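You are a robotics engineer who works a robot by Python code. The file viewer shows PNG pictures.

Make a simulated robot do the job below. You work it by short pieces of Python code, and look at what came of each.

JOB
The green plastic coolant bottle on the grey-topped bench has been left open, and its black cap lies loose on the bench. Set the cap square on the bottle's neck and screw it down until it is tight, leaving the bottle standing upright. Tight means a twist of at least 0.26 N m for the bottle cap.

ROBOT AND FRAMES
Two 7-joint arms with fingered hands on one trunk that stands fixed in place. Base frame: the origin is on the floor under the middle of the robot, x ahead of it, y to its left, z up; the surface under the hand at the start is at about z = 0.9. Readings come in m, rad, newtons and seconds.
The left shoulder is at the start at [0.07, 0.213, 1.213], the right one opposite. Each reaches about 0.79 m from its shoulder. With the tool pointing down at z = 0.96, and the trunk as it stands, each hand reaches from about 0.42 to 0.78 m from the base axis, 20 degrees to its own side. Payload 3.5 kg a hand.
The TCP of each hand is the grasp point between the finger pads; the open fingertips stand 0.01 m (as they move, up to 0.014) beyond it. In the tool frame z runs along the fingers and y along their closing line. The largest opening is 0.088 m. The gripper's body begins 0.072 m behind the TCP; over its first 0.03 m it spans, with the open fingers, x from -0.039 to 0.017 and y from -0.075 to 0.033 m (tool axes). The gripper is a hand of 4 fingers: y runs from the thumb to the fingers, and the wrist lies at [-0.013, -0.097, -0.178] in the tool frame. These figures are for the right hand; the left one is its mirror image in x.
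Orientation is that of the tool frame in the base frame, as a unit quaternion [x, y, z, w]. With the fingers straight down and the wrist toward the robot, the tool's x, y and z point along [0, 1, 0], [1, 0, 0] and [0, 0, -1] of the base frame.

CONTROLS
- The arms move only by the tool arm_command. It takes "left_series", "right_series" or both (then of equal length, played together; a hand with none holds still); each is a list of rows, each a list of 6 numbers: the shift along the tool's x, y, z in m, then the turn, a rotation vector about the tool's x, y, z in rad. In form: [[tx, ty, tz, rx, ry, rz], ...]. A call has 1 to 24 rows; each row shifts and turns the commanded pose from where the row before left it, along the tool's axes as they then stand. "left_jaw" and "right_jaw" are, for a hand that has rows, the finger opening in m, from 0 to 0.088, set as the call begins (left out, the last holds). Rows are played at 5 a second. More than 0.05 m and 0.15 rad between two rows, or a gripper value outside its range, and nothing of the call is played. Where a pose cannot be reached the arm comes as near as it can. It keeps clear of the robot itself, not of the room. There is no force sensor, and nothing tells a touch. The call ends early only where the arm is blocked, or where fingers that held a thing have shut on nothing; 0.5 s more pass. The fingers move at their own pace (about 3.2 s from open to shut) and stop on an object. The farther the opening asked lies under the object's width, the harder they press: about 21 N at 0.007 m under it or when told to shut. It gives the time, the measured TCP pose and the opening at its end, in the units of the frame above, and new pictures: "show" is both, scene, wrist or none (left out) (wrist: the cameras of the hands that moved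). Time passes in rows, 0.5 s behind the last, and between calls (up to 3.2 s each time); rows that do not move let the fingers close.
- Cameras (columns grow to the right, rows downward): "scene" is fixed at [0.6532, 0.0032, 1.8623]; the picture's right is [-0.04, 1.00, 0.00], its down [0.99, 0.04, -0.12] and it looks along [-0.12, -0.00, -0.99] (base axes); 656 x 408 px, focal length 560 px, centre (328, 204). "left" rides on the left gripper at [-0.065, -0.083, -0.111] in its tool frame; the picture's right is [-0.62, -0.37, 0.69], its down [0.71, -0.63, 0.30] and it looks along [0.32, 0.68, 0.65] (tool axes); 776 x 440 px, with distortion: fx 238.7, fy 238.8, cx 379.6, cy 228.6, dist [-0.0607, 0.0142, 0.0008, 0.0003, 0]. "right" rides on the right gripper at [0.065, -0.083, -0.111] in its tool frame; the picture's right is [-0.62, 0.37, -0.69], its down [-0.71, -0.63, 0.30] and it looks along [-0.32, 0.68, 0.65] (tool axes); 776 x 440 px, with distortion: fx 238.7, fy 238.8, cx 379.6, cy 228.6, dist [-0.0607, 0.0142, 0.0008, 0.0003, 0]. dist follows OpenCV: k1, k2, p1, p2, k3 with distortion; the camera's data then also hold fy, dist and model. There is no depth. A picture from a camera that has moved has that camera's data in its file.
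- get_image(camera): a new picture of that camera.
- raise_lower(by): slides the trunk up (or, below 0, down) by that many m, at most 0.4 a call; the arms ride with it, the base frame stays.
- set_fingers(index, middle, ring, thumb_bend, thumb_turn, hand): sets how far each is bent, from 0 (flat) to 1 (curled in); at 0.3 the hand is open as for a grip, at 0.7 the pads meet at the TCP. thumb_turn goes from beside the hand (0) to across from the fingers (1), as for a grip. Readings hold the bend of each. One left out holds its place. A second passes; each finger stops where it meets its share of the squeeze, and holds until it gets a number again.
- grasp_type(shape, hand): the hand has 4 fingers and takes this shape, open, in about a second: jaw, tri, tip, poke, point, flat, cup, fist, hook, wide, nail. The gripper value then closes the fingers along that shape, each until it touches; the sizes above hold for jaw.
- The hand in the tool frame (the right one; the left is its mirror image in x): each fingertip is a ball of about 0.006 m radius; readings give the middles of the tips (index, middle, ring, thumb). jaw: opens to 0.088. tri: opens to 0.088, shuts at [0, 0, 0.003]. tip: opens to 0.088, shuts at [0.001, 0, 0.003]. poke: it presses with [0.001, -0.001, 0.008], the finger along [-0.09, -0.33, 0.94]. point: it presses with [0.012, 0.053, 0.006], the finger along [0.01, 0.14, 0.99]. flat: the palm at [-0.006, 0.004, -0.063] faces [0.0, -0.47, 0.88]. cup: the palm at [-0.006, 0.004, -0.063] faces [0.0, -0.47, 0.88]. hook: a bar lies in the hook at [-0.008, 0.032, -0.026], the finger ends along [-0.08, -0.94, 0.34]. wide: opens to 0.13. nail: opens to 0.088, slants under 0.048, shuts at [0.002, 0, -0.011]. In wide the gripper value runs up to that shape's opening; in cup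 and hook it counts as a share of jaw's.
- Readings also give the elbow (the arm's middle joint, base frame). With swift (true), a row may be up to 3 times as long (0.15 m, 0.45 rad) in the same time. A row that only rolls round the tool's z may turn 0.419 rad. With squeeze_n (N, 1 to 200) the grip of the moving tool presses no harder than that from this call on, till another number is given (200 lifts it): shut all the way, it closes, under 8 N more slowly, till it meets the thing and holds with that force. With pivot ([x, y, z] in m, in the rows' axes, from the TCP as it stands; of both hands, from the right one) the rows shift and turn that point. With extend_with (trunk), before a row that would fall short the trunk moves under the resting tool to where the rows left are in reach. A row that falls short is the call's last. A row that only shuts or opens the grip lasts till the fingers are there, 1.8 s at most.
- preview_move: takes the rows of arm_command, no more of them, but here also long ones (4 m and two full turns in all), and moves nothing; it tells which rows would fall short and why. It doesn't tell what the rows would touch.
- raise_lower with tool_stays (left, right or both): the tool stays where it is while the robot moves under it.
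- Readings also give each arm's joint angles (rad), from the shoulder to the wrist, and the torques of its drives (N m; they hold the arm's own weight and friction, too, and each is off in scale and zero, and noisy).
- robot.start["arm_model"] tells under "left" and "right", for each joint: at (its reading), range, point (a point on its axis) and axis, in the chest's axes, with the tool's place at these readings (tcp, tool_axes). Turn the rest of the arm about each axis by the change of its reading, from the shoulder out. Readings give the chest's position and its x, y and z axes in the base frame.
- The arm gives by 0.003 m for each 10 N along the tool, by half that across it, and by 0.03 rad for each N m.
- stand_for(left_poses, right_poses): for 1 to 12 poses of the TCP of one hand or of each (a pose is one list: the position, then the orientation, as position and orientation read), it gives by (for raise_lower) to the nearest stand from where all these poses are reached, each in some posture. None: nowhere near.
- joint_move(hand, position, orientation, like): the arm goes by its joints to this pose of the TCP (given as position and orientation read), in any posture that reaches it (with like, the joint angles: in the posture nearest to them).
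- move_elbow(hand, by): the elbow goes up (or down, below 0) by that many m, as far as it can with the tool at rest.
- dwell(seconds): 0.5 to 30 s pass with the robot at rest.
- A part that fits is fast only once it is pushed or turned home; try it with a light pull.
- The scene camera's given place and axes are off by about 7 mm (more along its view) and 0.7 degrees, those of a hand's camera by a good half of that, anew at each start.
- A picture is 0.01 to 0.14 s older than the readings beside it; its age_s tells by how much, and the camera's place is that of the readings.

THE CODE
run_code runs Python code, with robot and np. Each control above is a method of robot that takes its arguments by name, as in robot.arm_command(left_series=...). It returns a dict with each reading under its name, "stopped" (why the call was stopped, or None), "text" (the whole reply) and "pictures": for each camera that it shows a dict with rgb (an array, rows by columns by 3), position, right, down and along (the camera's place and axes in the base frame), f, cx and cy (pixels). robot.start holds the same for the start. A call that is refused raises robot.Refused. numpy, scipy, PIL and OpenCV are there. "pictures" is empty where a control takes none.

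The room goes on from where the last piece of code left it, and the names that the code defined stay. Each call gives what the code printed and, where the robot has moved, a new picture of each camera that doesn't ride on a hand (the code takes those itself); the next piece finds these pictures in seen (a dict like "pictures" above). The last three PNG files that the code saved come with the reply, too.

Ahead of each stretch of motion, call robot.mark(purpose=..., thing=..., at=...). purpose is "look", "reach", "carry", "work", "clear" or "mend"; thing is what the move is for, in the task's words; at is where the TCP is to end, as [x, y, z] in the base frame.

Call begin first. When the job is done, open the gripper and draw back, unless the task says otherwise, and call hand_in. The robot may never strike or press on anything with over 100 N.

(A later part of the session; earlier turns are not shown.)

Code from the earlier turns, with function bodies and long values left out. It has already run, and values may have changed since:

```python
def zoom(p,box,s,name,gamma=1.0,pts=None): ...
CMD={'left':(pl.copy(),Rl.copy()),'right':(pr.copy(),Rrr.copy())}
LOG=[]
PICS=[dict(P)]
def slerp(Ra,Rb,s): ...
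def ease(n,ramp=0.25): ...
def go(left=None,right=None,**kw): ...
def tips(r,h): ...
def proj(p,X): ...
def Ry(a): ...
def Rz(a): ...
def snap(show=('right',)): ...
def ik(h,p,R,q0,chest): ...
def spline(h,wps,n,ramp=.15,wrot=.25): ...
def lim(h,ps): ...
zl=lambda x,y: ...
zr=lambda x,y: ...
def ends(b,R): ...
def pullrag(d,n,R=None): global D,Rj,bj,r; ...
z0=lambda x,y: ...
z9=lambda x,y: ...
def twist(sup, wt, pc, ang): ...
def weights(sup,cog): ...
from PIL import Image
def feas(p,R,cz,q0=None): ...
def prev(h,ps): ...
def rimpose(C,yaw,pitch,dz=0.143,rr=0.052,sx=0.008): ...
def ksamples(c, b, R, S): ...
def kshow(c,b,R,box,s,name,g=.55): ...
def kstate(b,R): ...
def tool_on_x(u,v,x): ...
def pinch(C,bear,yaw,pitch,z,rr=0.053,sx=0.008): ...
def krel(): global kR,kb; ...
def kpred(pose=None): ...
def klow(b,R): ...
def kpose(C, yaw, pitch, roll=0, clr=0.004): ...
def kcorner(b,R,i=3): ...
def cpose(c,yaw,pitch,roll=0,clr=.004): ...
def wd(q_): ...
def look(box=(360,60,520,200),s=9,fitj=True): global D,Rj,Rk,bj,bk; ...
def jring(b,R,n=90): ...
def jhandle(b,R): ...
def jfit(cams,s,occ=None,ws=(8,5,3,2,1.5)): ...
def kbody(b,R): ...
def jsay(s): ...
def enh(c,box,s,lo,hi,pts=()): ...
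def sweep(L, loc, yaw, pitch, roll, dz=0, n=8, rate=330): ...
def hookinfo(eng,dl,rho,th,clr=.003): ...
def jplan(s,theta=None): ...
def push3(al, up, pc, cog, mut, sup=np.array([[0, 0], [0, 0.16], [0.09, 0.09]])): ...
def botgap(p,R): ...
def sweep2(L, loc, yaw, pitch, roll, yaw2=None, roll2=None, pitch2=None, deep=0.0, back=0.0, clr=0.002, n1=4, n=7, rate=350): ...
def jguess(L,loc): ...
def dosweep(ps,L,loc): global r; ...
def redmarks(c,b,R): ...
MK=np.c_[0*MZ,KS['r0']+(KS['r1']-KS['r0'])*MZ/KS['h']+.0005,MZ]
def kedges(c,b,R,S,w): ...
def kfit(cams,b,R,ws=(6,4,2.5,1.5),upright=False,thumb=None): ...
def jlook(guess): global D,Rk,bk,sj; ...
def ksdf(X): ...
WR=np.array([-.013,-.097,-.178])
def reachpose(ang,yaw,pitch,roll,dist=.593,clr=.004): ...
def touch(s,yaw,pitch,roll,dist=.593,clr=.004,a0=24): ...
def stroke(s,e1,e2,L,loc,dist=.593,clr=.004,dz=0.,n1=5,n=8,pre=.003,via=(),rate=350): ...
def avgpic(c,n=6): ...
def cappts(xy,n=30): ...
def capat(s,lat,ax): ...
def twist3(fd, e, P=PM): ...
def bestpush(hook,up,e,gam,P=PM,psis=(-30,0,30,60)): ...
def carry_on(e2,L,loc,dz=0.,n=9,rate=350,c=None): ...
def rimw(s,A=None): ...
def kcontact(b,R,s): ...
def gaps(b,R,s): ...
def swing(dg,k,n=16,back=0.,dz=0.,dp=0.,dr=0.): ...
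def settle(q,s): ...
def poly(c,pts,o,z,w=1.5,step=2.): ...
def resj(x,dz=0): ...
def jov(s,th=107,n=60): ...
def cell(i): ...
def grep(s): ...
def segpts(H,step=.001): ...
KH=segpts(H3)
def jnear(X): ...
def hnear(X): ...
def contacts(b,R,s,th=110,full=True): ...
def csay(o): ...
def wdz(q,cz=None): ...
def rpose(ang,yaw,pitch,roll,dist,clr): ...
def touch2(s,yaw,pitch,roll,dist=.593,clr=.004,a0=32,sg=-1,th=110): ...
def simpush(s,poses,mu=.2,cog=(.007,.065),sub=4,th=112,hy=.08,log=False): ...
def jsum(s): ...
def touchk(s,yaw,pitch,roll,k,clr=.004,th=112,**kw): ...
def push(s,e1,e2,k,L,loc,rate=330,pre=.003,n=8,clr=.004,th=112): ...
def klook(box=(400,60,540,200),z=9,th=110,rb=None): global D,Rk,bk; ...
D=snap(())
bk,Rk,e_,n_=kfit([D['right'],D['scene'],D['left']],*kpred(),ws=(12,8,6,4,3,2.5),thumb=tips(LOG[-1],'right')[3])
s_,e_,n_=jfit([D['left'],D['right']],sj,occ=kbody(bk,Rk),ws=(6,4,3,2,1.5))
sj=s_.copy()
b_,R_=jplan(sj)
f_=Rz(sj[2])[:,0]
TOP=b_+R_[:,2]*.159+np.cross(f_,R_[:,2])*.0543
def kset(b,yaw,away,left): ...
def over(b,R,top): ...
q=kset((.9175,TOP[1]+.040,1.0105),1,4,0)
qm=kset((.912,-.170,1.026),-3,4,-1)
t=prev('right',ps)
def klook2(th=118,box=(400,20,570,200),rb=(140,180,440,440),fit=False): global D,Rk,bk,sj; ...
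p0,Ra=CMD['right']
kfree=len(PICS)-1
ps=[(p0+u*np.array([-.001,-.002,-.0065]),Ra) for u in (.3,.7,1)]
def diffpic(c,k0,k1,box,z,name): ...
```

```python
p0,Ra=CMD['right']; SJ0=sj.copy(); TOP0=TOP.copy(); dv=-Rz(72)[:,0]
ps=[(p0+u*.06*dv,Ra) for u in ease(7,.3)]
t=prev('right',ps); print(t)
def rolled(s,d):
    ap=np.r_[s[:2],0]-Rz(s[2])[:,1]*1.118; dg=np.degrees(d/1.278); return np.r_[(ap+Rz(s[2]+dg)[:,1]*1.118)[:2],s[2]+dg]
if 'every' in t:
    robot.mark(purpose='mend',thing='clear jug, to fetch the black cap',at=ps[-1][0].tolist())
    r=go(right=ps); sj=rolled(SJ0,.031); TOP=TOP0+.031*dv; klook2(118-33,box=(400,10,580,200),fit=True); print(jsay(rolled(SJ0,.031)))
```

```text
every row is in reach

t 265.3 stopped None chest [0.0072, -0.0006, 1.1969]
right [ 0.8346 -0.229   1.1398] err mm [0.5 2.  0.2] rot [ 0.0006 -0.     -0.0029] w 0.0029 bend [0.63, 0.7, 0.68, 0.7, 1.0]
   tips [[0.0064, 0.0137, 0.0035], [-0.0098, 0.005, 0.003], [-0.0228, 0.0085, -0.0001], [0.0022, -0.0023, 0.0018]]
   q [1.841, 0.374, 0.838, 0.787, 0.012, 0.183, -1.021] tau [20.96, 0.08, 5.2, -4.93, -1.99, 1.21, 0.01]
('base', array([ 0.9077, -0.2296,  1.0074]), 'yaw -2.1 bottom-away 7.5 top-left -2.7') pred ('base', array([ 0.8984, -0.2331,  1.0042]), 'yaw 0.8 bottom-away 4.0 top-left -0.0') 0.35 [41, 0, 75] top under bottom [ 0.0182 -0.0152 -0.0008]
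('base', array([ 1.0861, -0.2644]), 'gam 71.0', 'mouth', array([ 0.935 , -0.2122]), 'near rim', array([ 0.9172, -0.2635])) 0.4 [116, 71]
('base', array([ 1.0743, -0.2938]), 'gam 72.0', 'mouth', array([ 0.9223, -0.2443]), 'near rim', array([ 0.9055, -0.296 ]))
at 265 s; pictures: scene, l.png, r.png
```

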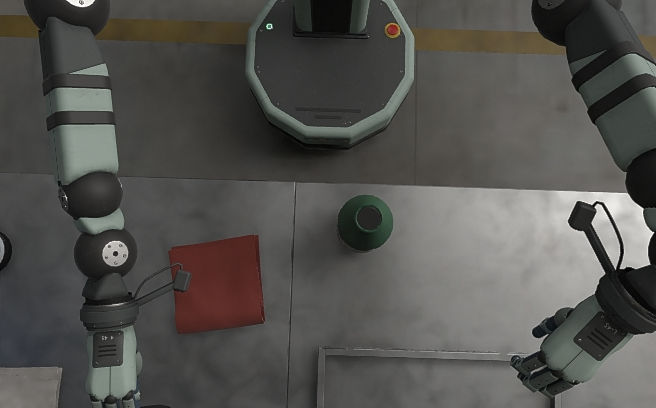

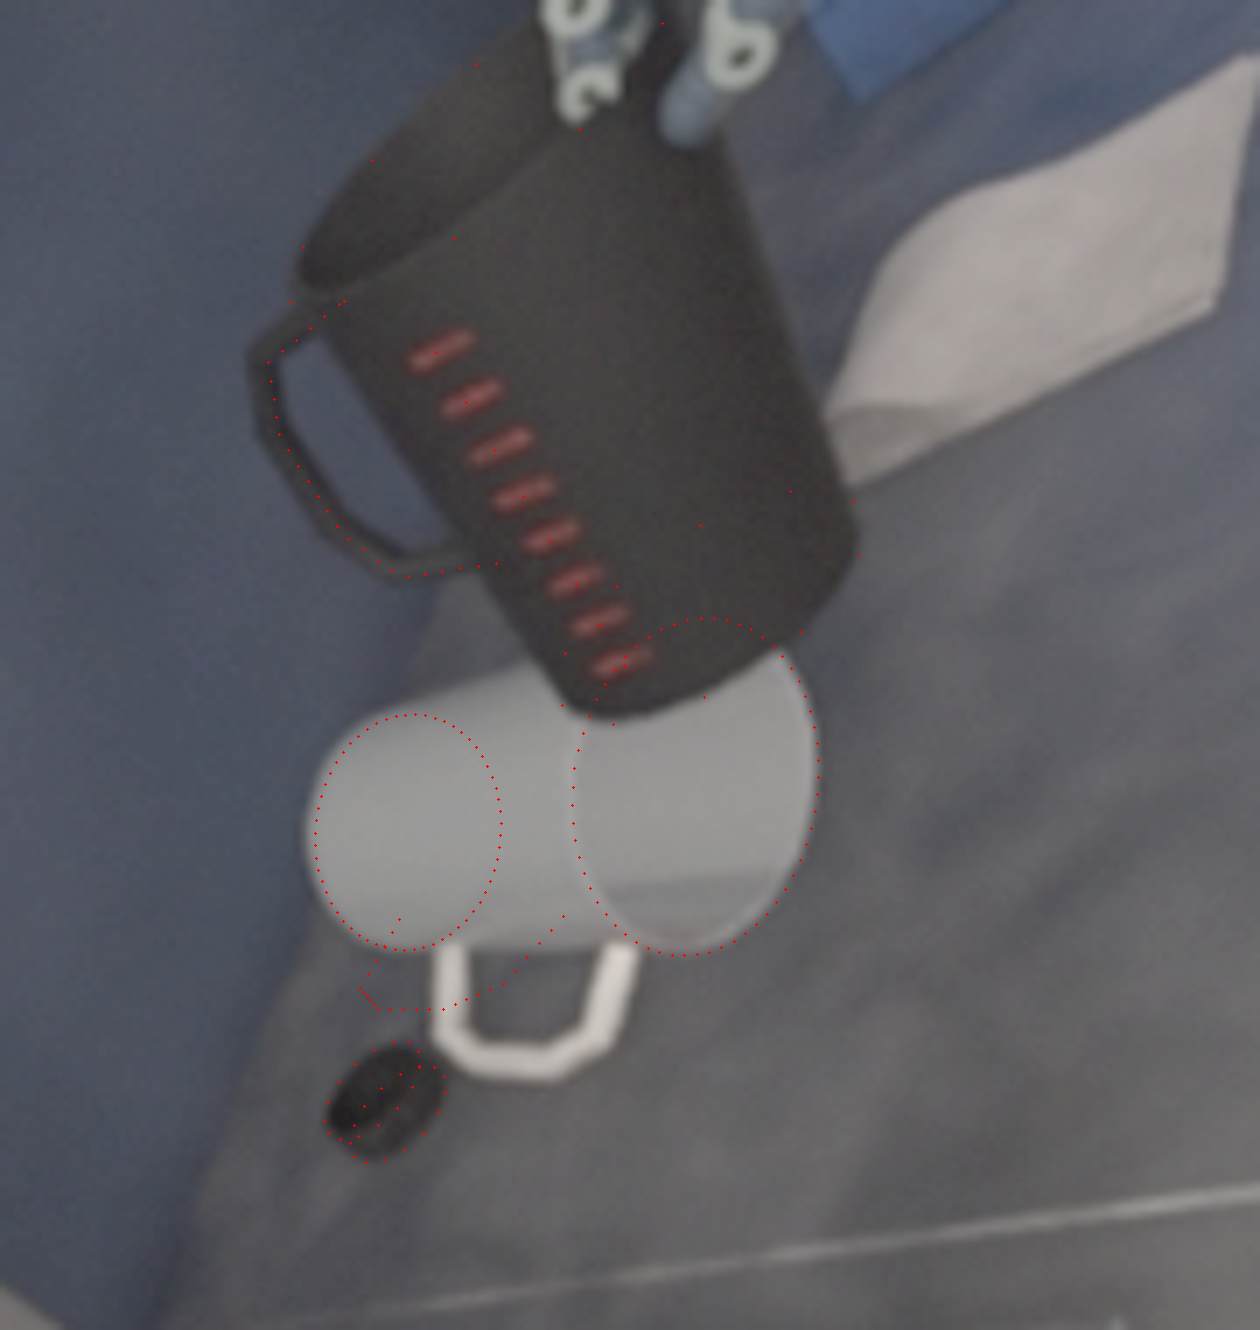

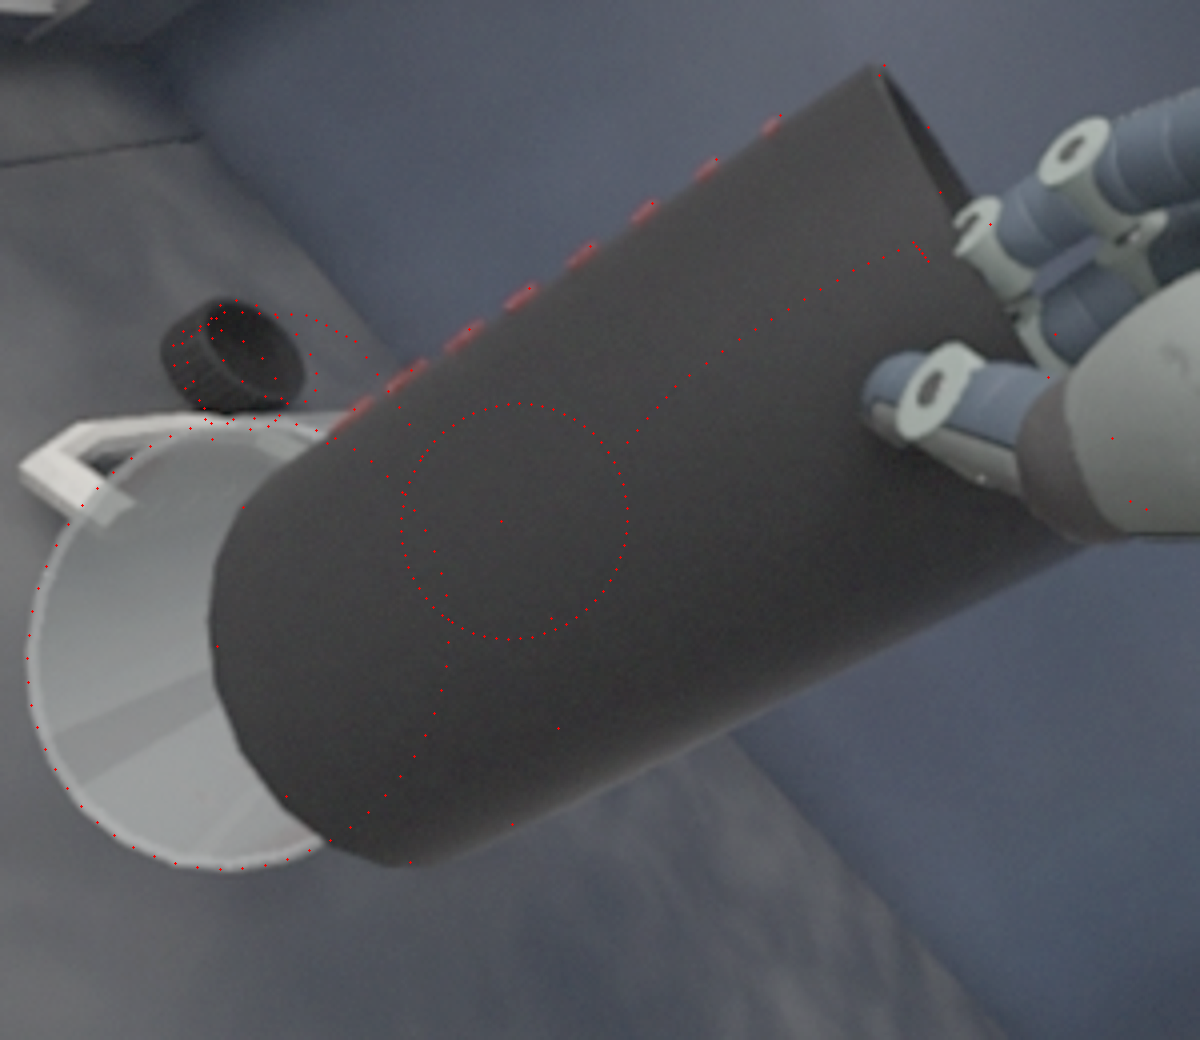

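```python
diffpic('left',kfree,len(PICS)-1,(430,80,540,190),11,'l.png')
R__=avgpic('right'); a=zoom(R__,(140,240,240,410),8,None,1.).mean(2); a=np.clip((a-70)*3.5,0,255).astype(np.uint8); Image.fromarray(a).save('r.png')
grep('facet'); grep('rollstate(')
```

```text
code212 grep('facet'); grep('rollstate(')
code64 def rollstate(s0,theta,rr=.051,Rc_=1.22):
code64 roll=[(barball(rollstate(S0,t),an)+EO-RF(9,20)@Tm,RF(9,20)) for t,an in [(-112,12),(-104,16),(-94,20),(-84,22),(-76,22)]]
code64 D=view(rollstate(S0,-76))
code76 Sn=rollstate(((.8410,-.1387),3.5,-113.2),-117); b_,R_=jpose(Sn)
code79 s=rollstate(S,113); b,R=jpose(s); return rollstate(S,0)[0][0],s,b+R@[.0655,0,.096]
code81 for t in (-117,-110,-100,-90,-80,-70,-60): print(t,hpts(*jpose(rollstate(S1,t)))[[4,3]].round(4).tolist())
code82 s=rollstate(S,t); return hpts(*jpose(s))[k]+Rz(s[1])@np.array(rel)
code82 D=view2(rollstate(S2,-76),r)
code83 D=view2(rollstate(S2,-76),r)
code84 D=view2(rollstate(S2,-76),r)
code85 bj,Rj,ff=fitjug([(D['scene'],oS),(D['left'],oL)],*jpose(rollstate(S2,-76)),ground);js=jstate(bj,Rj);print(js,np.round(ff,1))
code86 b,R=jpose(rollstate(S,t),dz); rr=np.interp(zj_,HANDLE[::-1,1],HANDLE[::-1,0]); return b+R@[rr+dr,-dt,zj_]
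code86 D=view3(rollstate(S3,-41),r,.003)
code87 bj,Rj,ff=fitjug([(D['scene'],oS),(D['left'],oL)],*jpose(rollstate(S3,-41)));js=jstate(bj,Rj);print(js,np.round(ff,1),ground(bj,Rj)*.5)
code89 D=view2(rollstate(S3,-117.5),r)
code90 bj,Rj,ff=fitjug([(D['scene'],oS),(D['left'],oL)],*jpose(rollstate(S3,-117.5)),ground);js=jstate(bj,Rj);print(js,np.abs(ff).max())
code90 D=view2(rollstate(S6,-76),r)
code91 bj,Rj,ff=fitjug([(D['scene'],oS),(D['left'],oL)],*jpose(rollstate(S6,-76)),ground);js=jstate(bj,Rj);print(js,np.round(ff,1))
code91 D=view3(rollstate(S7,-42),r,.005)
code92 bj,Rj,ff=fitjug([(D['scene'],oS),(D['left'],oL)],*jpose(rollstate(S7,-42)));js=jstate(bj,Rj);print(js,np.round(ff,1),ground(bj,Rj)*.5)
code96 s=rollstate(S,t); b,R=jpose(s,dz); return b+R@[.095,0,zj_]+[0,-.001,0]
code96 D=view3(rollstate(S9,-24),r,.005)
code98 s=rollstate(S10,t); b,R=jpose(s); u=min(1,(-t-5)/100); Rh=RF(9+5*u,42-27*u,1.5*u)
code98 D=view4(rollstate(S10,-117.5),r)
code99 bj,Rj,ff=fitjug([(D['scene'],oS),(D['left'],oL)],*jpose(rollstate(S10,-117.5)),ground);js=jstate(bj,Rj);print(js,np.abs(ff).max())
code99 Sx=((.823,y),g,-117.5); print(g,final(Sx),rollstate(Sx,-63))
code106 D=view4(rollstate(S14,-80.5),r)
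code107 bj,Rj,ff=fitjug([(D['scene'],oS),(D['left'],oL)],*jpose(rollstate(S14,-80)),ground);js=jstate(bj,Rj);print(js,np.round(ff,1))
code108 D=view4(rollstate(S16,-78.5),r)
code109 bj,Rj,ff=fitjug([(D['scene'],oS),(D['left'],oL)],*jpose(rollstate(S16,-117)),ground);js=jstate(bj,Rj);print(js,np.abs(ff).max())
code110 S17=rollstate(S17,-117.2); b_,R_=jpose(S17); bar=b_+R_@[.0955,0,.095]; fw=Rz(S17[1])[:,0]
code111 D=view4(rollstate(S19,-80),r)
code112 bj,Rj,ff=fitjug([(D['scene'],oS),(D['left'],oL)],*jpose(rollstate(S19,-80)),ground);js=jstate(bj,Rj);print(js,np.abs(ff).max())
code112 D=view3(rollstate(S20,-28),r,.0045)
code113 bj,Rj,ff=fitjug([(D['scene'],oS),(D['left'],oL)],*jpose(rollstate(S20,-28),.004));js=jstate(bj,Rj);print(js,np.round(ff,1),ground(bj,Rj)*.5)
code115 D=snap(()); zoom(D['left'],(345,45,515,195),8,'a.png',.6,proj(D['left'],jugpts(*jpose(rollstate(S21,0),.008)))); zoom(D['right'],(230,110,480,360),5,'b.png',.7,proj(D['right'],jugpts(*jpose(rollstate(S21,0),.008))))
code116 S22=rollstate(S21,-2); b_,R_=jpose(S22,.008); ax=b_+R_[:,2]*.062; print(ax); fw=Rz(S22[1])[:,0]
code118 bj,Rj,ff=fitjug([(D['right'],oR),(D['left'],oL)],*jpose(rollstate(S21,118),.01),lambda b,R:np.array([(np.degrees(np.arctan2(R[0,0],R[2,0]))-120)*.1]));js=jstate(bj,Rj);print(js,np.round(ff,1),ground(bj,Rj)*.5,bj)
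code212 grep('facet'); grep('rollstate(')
at 265 s; pictures: l.png, r.png
```

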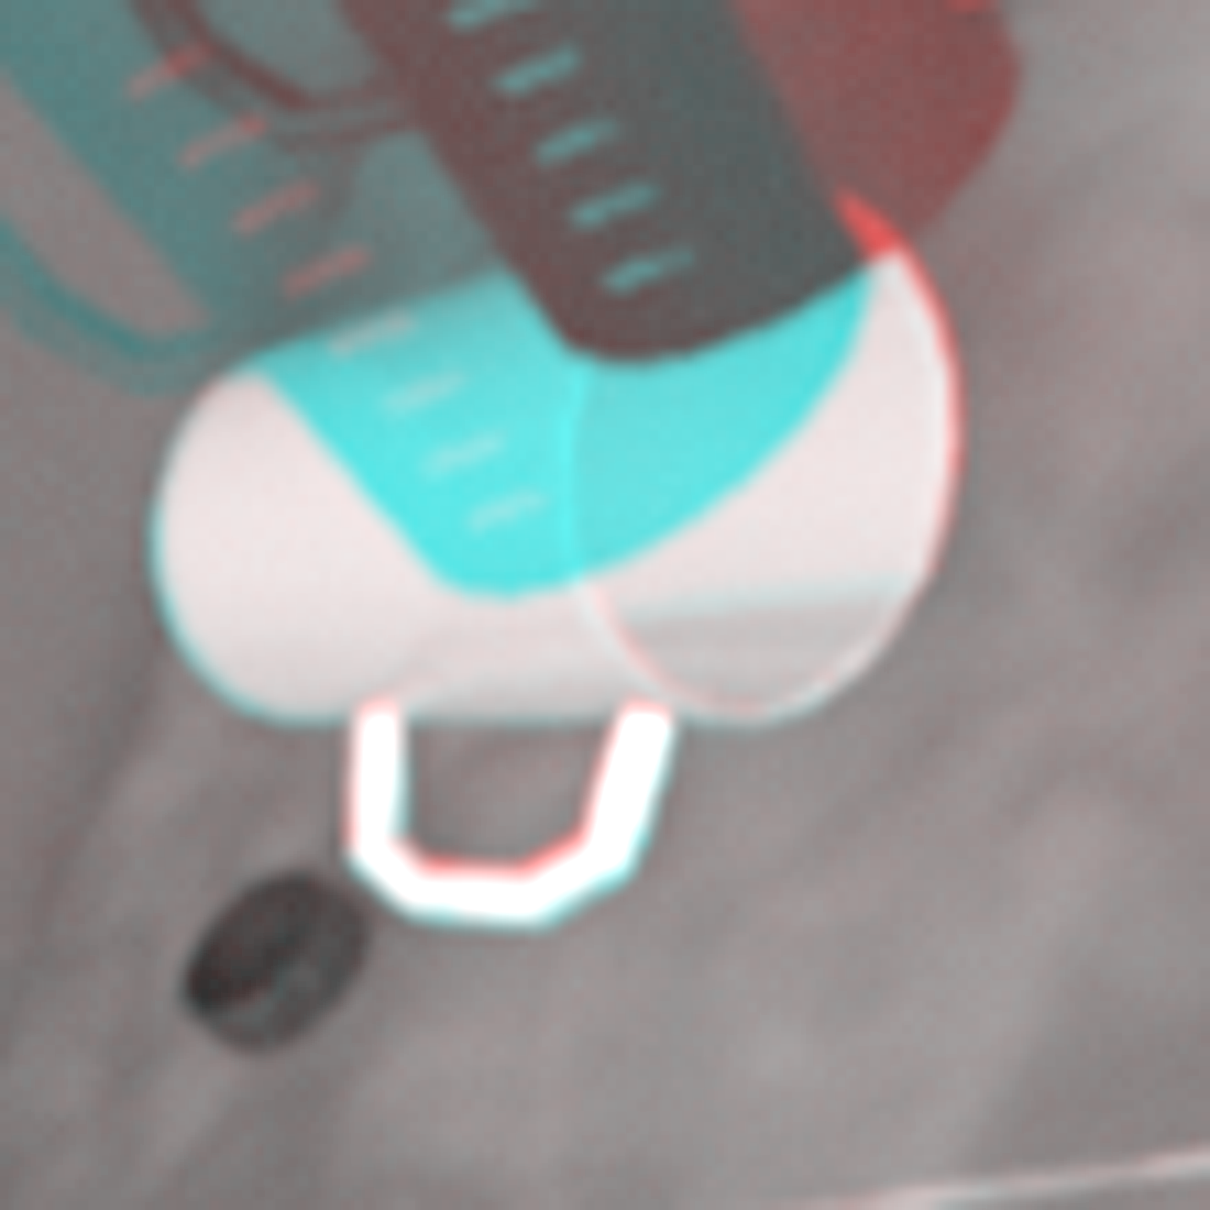

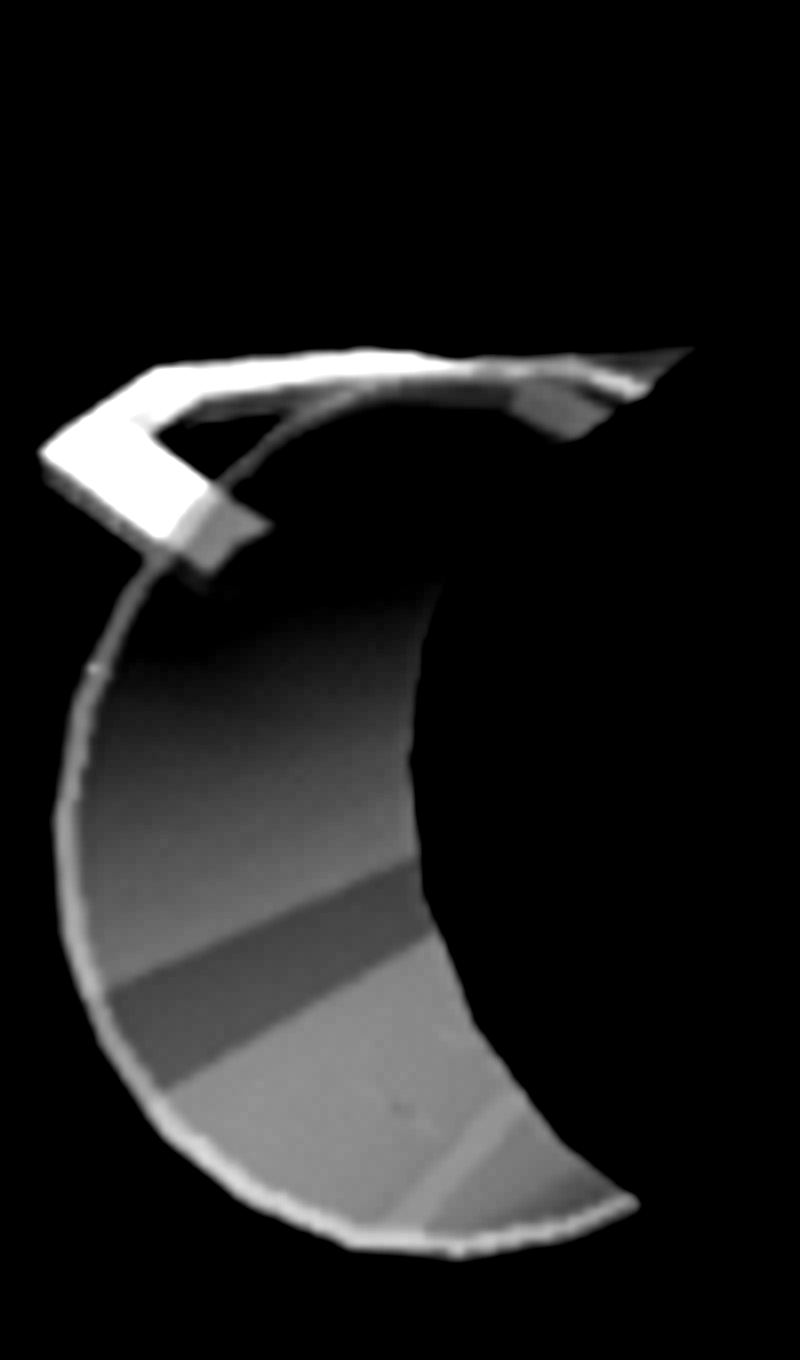

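```python
krel(); sj=np.array([1.0845,-.2648,70.7])
b_,R_=jplan(sj); f_=Rz(sj[2])[:,0]; TOP=b_+R_[:,2]*.159+np.cross(f_,R_[:,2])*.0543; print(TOP)
def startpose(away,left,lat,gap,dist=.5935,yaw=0):
    b=np.array([.92,TOP[1]+lat,1.01])
    for i in range(4):
        q=kset(b,yaw,away,left); b[0]+=dist-wdz(q,LOG[-1]['chest position'][2]); b[2]+=over(*kpred(kset(b,yaw,away,left)),TOP)[2]+.0018+gap
    return kset(b,yaw,away,left)
for away in (4,6,8):
  for yaw in (-8,-4,0):
    q=startpose(away,3,.039,.002,yaw=yaw); b,R=kpred(q); print(away,yaw,b.round(4),over(b,R,TOP),(Rz(-sj[2])@(b-TOP)).round(4),(q[0]+q[1]@WR).round(3),q[0].round(3))
```

```text
[ 0.9363 -0.2129  1.0083]
4 -8 [ 0.9122 -0.1739  1.0082] [ 0.0292 -0.0351 -0.0038] [ 0.0288  0.0356 -0.0001] [ 0.66  -0.152  1.216] [ 0.85  -0.153  1.144]
4 -4 [ 0.915  -0.1739  1.0085] [ 0.0239 -0.0373 -0.0038] [0.0298 0.033  0.0002] [ 0.662 -0.17   1.217] [ 0.851 -0.157  1.145]
4 0 [ 0.9155 -0.1739  1.0086] [ 0.0207 -0.0389 -0.0038] [0.0299 0.0325 0.0003] [ 0.662 -0.187  1.217] [ 0.851 -0.162  1.145]
6 -8 [ 0.9194 -0.1739  1.0079] [ 0.0221 -0.0361 -0.0038] [ 0.0312  0.0289 -0.0004] [ 0.66  -0.151  1.207] [ 0.852 -0.152  1.142]
6 -4 [ 0.9223 -0.1739  1.0084] [ 0.0166 -0.0378 -0.0038] [0.0322 0.0261 0.0001] [ 0.662 -0.169  1.208] [ 0.854 -0.157  1.142]
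6 0 [ 0.9229 -0.1739  1.0087] [ 0.0133 -0.0389 -0.0038] [0.0324 0.0256 0.0004] [ 0.663 -0.187  1.208] [ 0.853 -0.162  1.142]
8 -8 [ 0.9261 -0.1739  1.008 ] [ 0.0155 -0.037  -0.0038] [ 0.0334  0.0226 -0.0003] [ 0.66  -0.15   1.198] [ 0.854 -0.152  1.139]
8 -4 [ 0.9292 -0.1739  1.0088] [ 0.0097 -0.0383 -0.0038] [0.0345 0.0196 0.0005] [ 0.662 -0.169  1.199] [ 0.856 -0.157  1.14 ]
8 0 [ 0.9298 -0.1739  1.0092] [ 0.0064 -0.0389 -0.0038] [0.0346 0.0191 0.0009] [ 0.663 -0.187  1.199] [ 0.856 -0.162  1.14 ]
at 265 s; pictures: none, as the robot has not moved
```

```python
q=startpose(5,4,.039,.003); p0,Ra=CMD['right']
qm=((p0+q[0])/2+[0,0,.007],slerp(Ra,q[1],.5))
ps=spline('right',[(p0+[.001,.004,.005],Ra),qm,(q[0]+[-.001,-.003,.003],q[1]),q],9,ramp=.3,wrot=.1); t=prev('right',ps); print(lim('right',ps),t,[round(kcontact(*kpred(q_),sj)['gap'],4) for q_ in ps])
if 'every' in t:
    robot.mark(purpose='mend',thing='clear jug, to fetch the black cap',at=ps[-1][0].tolist())
    r=go(right=ps); klook2(); kfree=len(PICS)-1
```

```text
(np.float64(0.013), np.float64(0.03)) every row is in reach
 [np.float64(0.0053), np.float64(0.0084), np.float64(0.0093), np.float64(0.0093), np.float64(0.0089), np.float64(0.0085), np.float64(0.008), np.float64(0.0066), np.float64(0.0047)]
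t 267.8 stopped None chest [0.0079, 0.002, 1.1963]
right [ 0.8532 -0.1547  1.1467] err mm [1.3 4.9 3.1] rot [-0.0001 -0.0013 -0.0036] w 0.0021 bend [0.65, 0.7, 0.68, 0.7, 1.0]
   tips [[0.006, 0.0131, 0.0021], [-0.0127, 0.0049, 0.0029], [-0.0228, 0.0085, -0.0001], [-0.0001, -0.0031, 0.0014]]
   q [1.761, 0.077, 0.808, 0.405, 0.152, 0.023, -1.019] tau [21.54, 1.31, 2.78, -5.36, -1.79, 1.38, -0.03]
('base', array([ 0.9215, -0.1771,  1.0127]), 'yaw 1.5 bottom-away 5.5 top-left 6.3') pred ('base', array([ 0.9206, -0.1693,  1.0121]), 'yaw -0.2 bottom-away 5.1 top-left 4.0') 0.43 [32, 0, 82] top under bottom [ 0.0134 -0.0353 -0.0096]
at 268 s; pictures: scene, l.png, r.png
```

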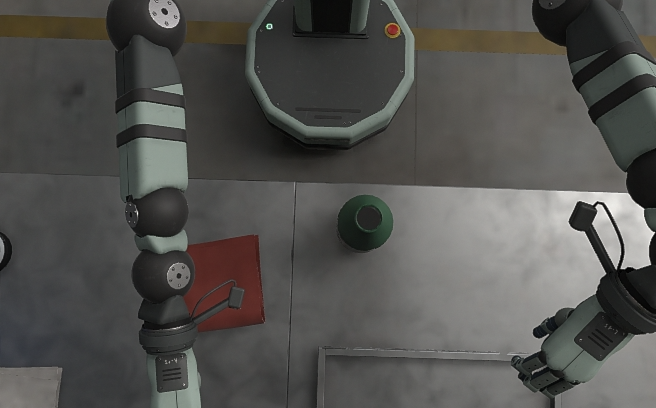

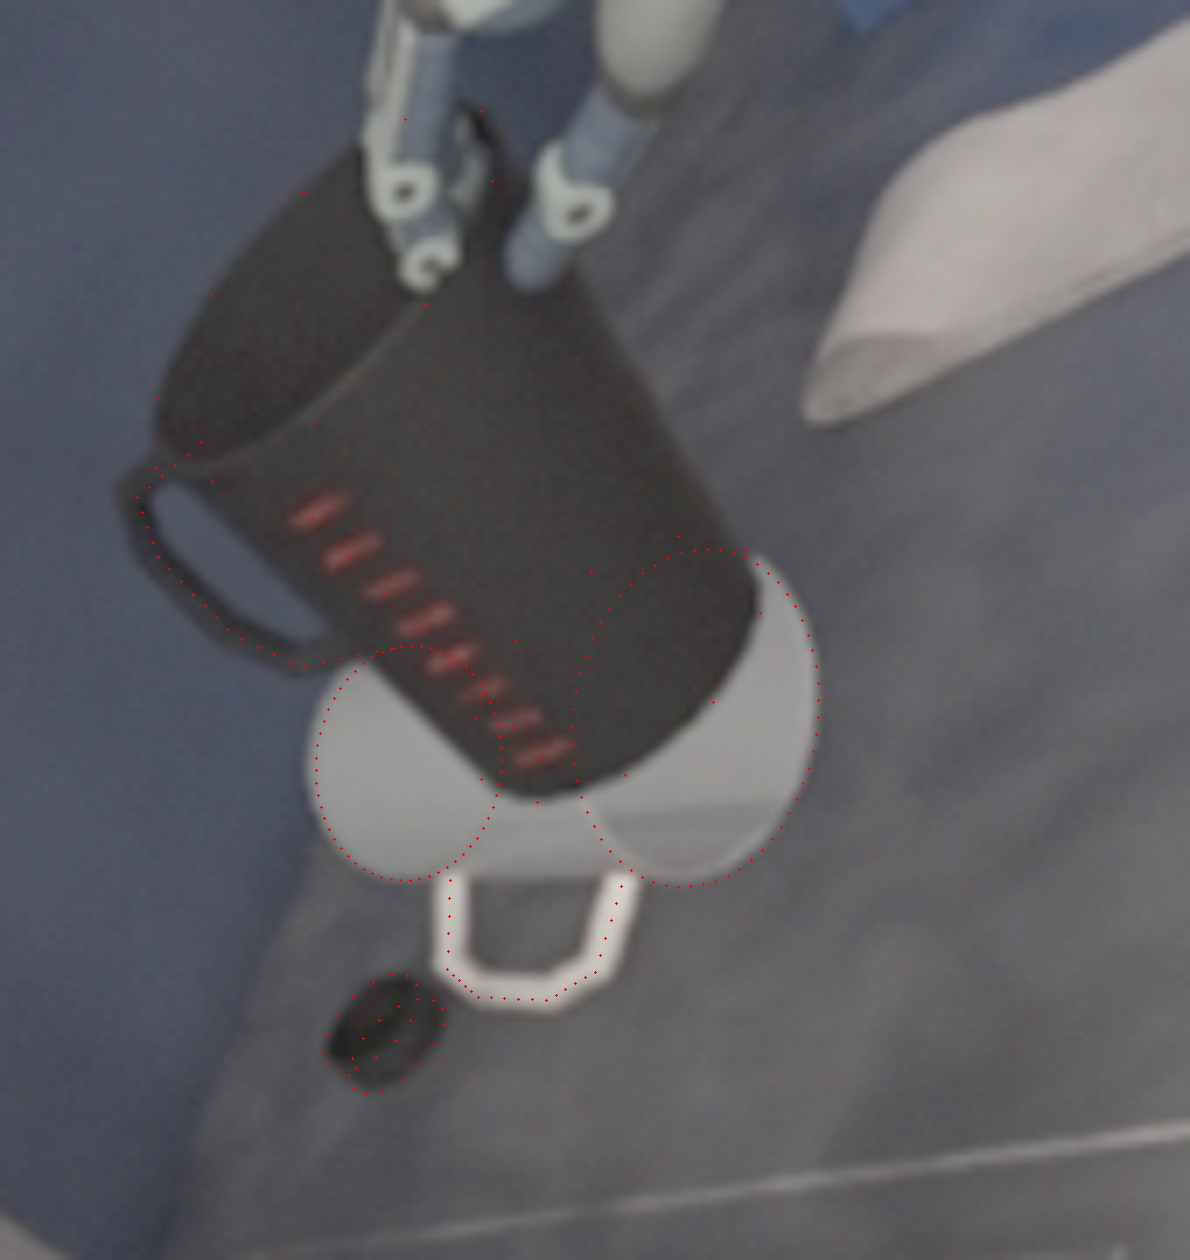

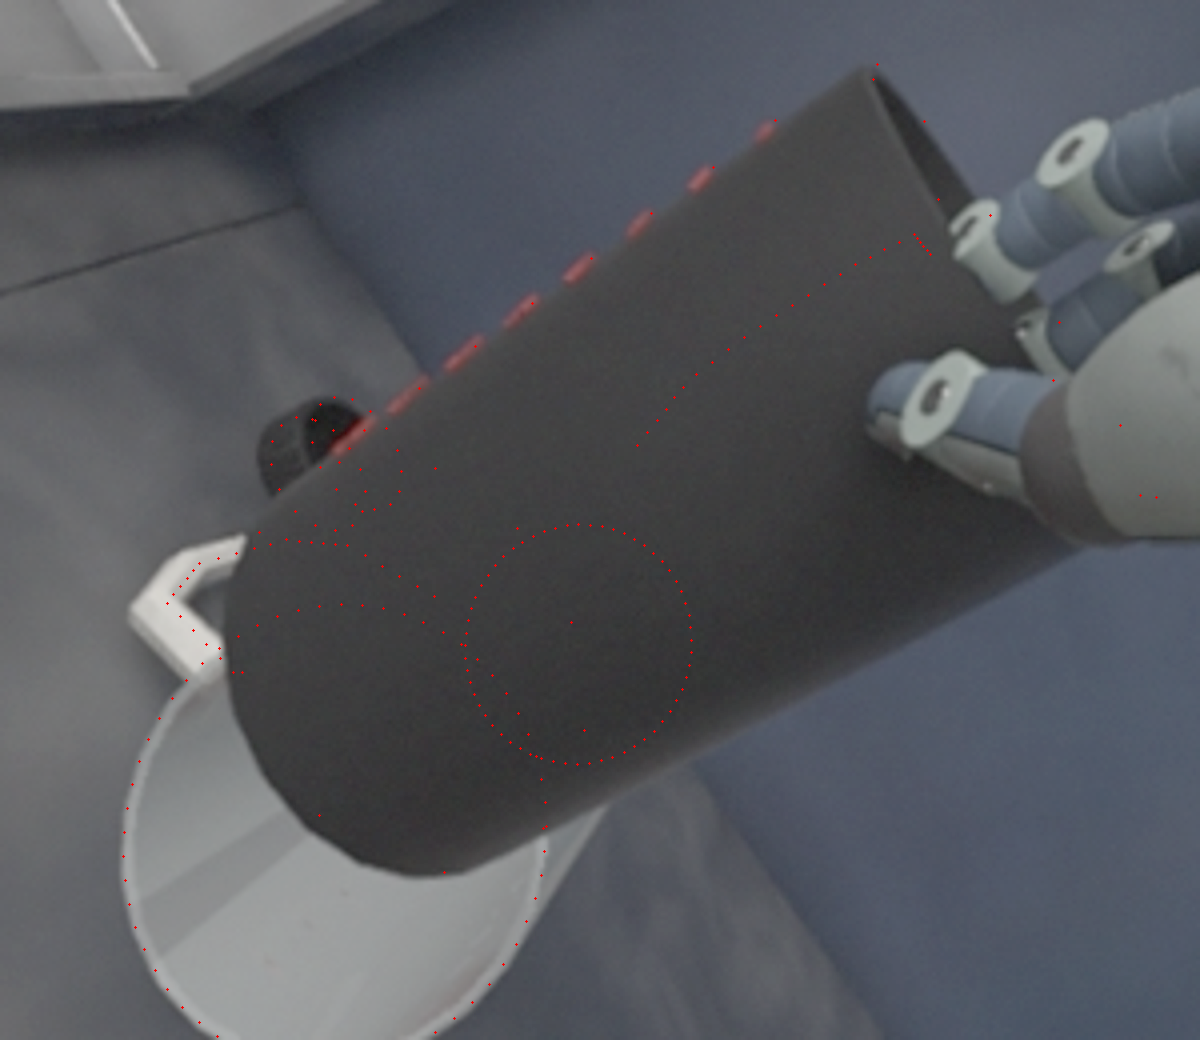

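```python
p0,Ra=CMD['right']
ps=[(p0+u*np.array([-.0005,.002,-.0055]),Ra) for u in (.35,.8,1)]
robot.mark(purpose='mend',thing='clear jug, to fetch the black cap',at=ps[-1][0].tolist())
r=go(right=ps); klook2()
diffpic('right',kfree,len(PICS)-1,(140,180,440,440),4,'r.png'); diffpic('left',kfree,len(PICS)-1,(400,20,570,200),7,'l.png')
```

```text
t 268.8 stopped None chest [0.0079, 0.002, 1.1963]
right [ 0.8518 -0.1535  1.1392] err mm [0.4 4.1 1.1] rot [ 0.0002 -0.0039 -0.0034] w 0.0035 bend [0.65, 0.7, 0.68, 0.7, 1.0]
   tips [[0.0055, 0.0125, 0.0024], [-0.0102, 0.005, 0.0032], [-0.022, 0.0098, -0.0002], [0.0006, -0.0024, 0.0015]]
   q [1.754, 0.077, 0.806, 0.417, 0.147, 0.04, -1.016] tau [21.32, 0.79, 2.83, -5.68, -1.76, 1.3, -0.01]
('base', array([ 0.9196, -0.1694,  1.007 ]), 'yaw 0.9 bottom-away 5.4 top-left 4.7') pred ('base', array([ 0.9196, -0.1681,  1.0048]), 'yaw -0.2 bottom-away 5.2 top-left 4.0') 0.52 [39, 0, 84] top under bottom [ 0.016  -0.0436 -0.0038]
at 269 s; pictures: scene, r.png, l.png
```

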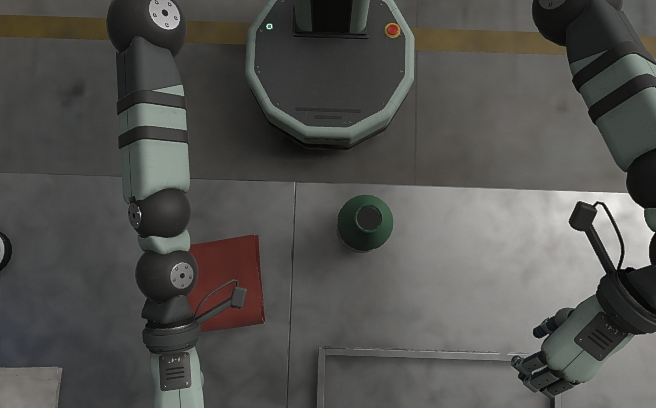

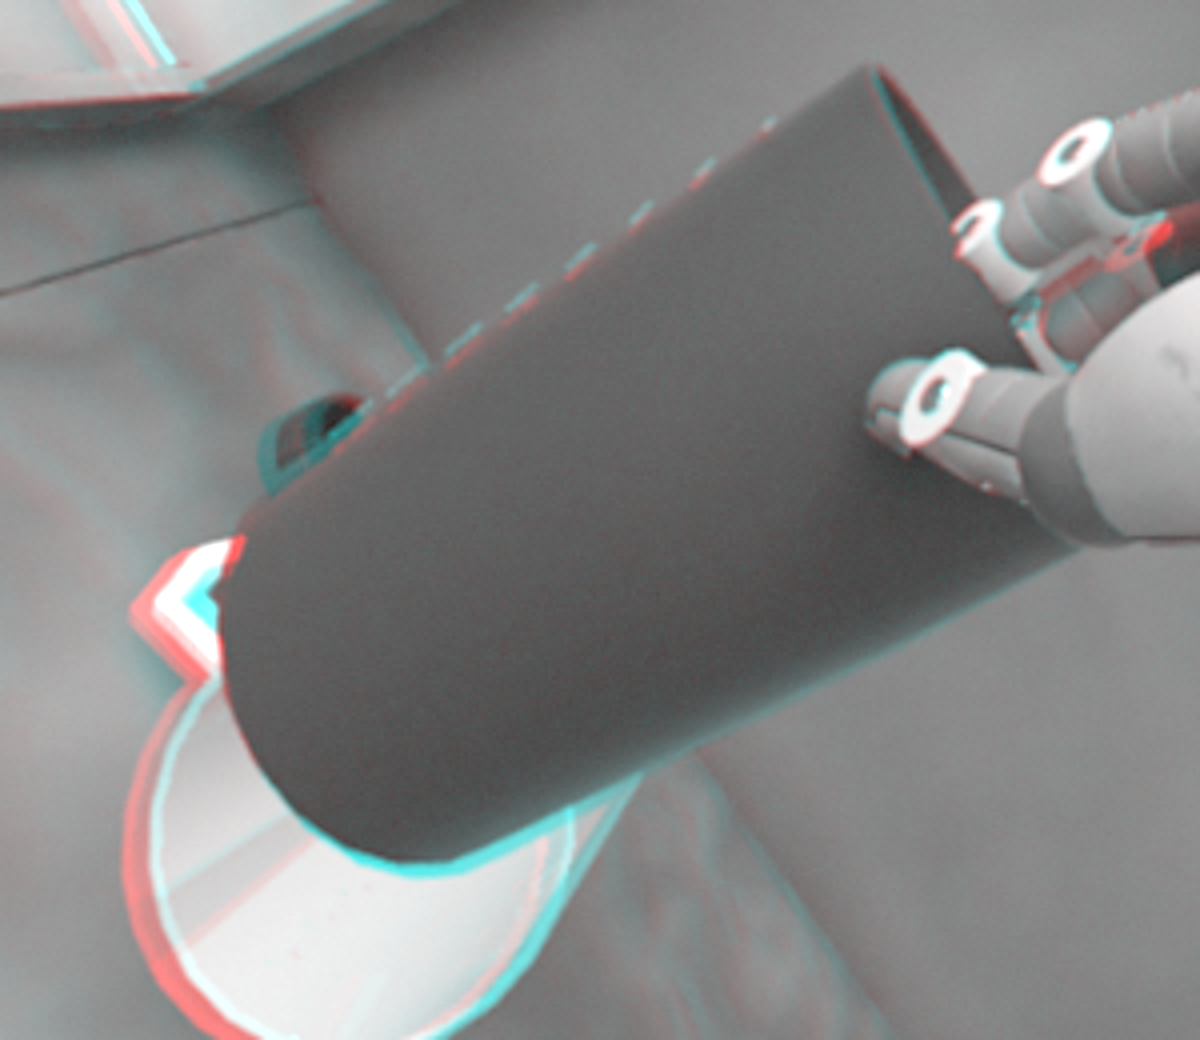

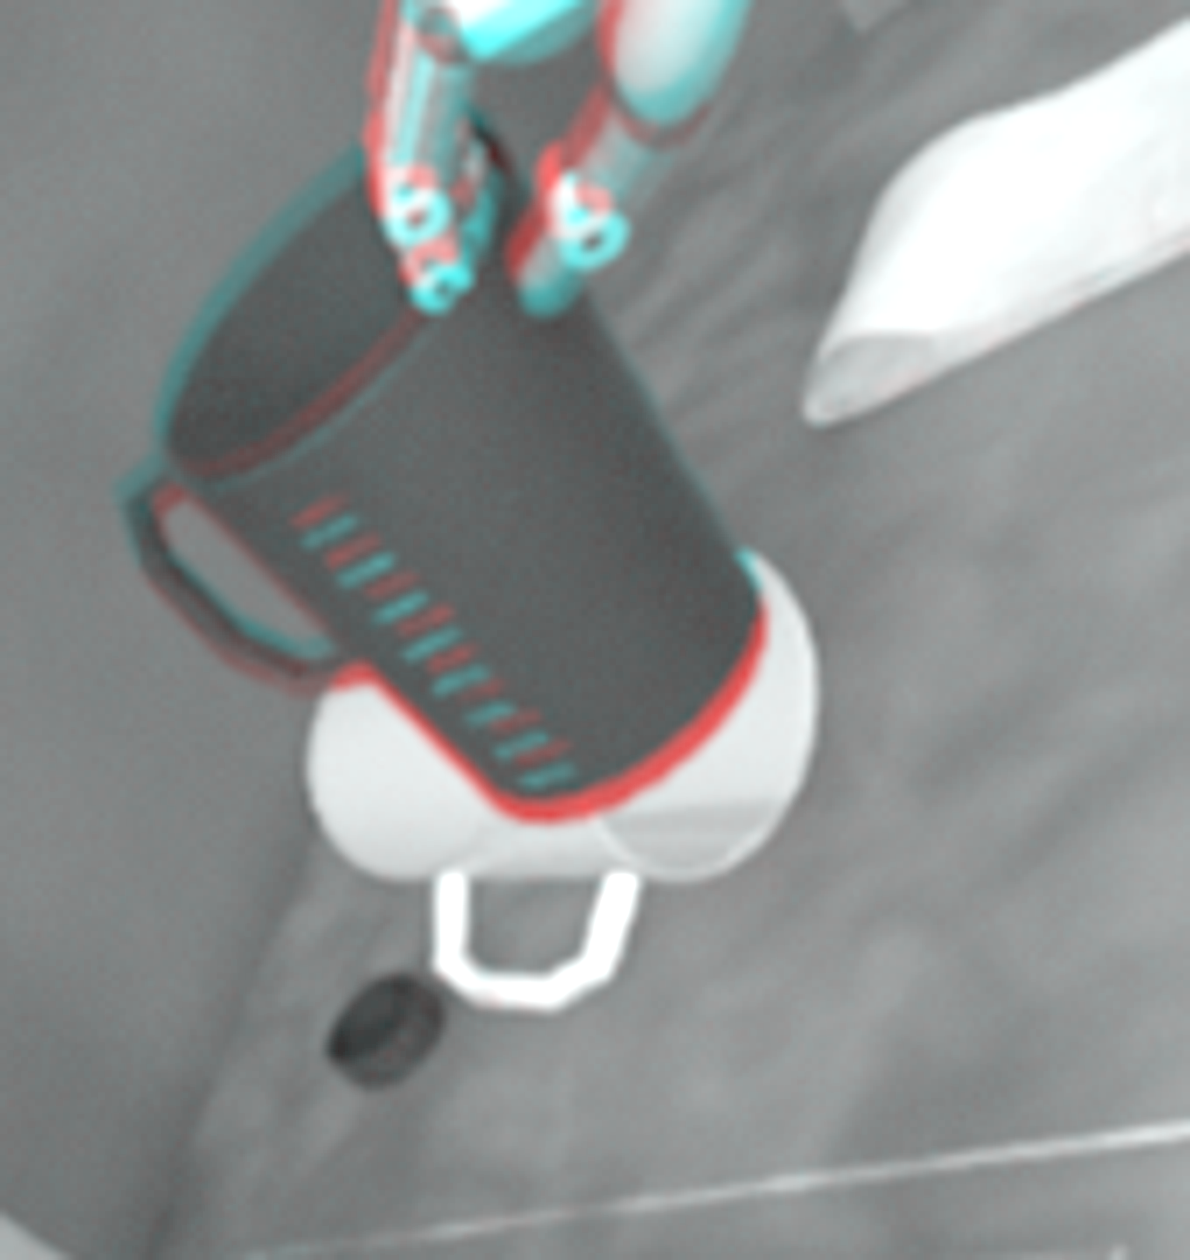

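```python
p0,Ra=CMD['right']; SJ0=sj.copy(); TOP0=TOP.copy(); dv=-Rz(72.3)[:,0]
rows=[(.003,-.003,0),(.021,-.0042,1.5),(.071,-.0045,3.5),(.15,-.0045,5.5),(.228,-.003,5.5),(.278,.003,5),(.302,.008,4),(.308,.01,3.5)]
ps=[(p0+s*dv+[0,0,dz],Ry(dp)@Ra) for s,dz,dp in rows]
print(kstate(*kpred(ps[3])),[wd(q_) for q_ in ps])
t=prev('right',ps); print(t)
q_=np.array(LOG[-1]['right_joint angles'])
for p,R in ps: q_,e=ik('right',p,R,q_,np.array(LOG[-1]['chest position'])); print(q_.round(2),e)
```

```text
('base', array([ 0.8598, -0.3148,  0.9931]), 'yaw -0.0 bottom-away -0.5 top-left 4.0') [np.float64(0.5917), np.float64(0.5876), np.float64(0.5763), np.float64(0.5654), np.float64(0.5622), np.float64(0.5653), np.float64(0.5674), np.float64(0.5678)]
every row is in reach

[ 1.78  0.13  0.8   0.51  0.13  0.08 -1.02] 0.0
[ 1.81  0.18  0.8   0.59  0.14  0.07 -1.02] 0.0
[ 1.88  0.33  0.78  0.75  0.12  0.06 -1.04] 0.0
[ 1.95  0.51  0.73  0.87  0.07 -0.   -1.1 ] 0.0
[ 1.99  0.66  0.69  0.9  -0.01 -0.1  -1.16] 0.0
[ 2.    0.74  0.67  0.86 -0.06 -0.19 -1.2 ] 0.0
[ 2.    0.78  0.67  0.84 -0.09 -0.23 -1.21] 0.0
[ 2.    0.79  0.67  0.83 -0.1  -0.24 -1.22] 0.0
at 269 s; pictures: scene
```

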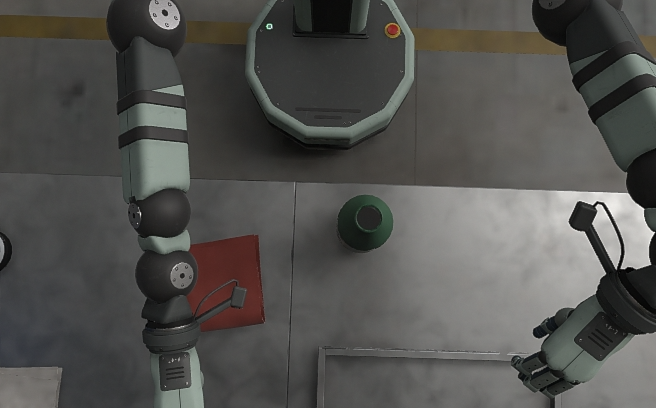

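```python
robot.mark(purpose='mend',thing='clear jug, to fetch the black cap',at=ps[-1][0].tolist())
r=go(right=ps,swift=True,show='both'); P1=r['pictures']; print(P1.keys())
D=snap(())
zoom(D['left'],(380,0,680,220),5,'l.png',.6); zoom(D['right'],(0,0,776,440),2,'r.png',.6)
```

```text
t 270.9 stopped None chest [0.0068, -0.0011, 1.1972]
right [ 0.7551 -0.4528  1.1464] err mm [-2.6 -1.8 -1.7] rot [0.0012 0.0007 0.0022] w 0.0041 bend [0.65, 0.7, 0.67, 0.7, 1.0]
   tips [[0.0055, 0.0125, 0.0024], [-0.0104, 0.0059, 0.0027], [-0.022, 0.0098, -0.0002], [-0.0008, -0.0023, 0.0021]]
   q [1.988, 0.817, 0.74, 0.864, -0.056, -0.218, -1.279] tau [17.5, -3.31, 6.32, -3.98, -2.28, 0.93, 0.0]
dict_keys(['scene', 'right'])
at 271 s; pictures: scene, l.png, r.png
```

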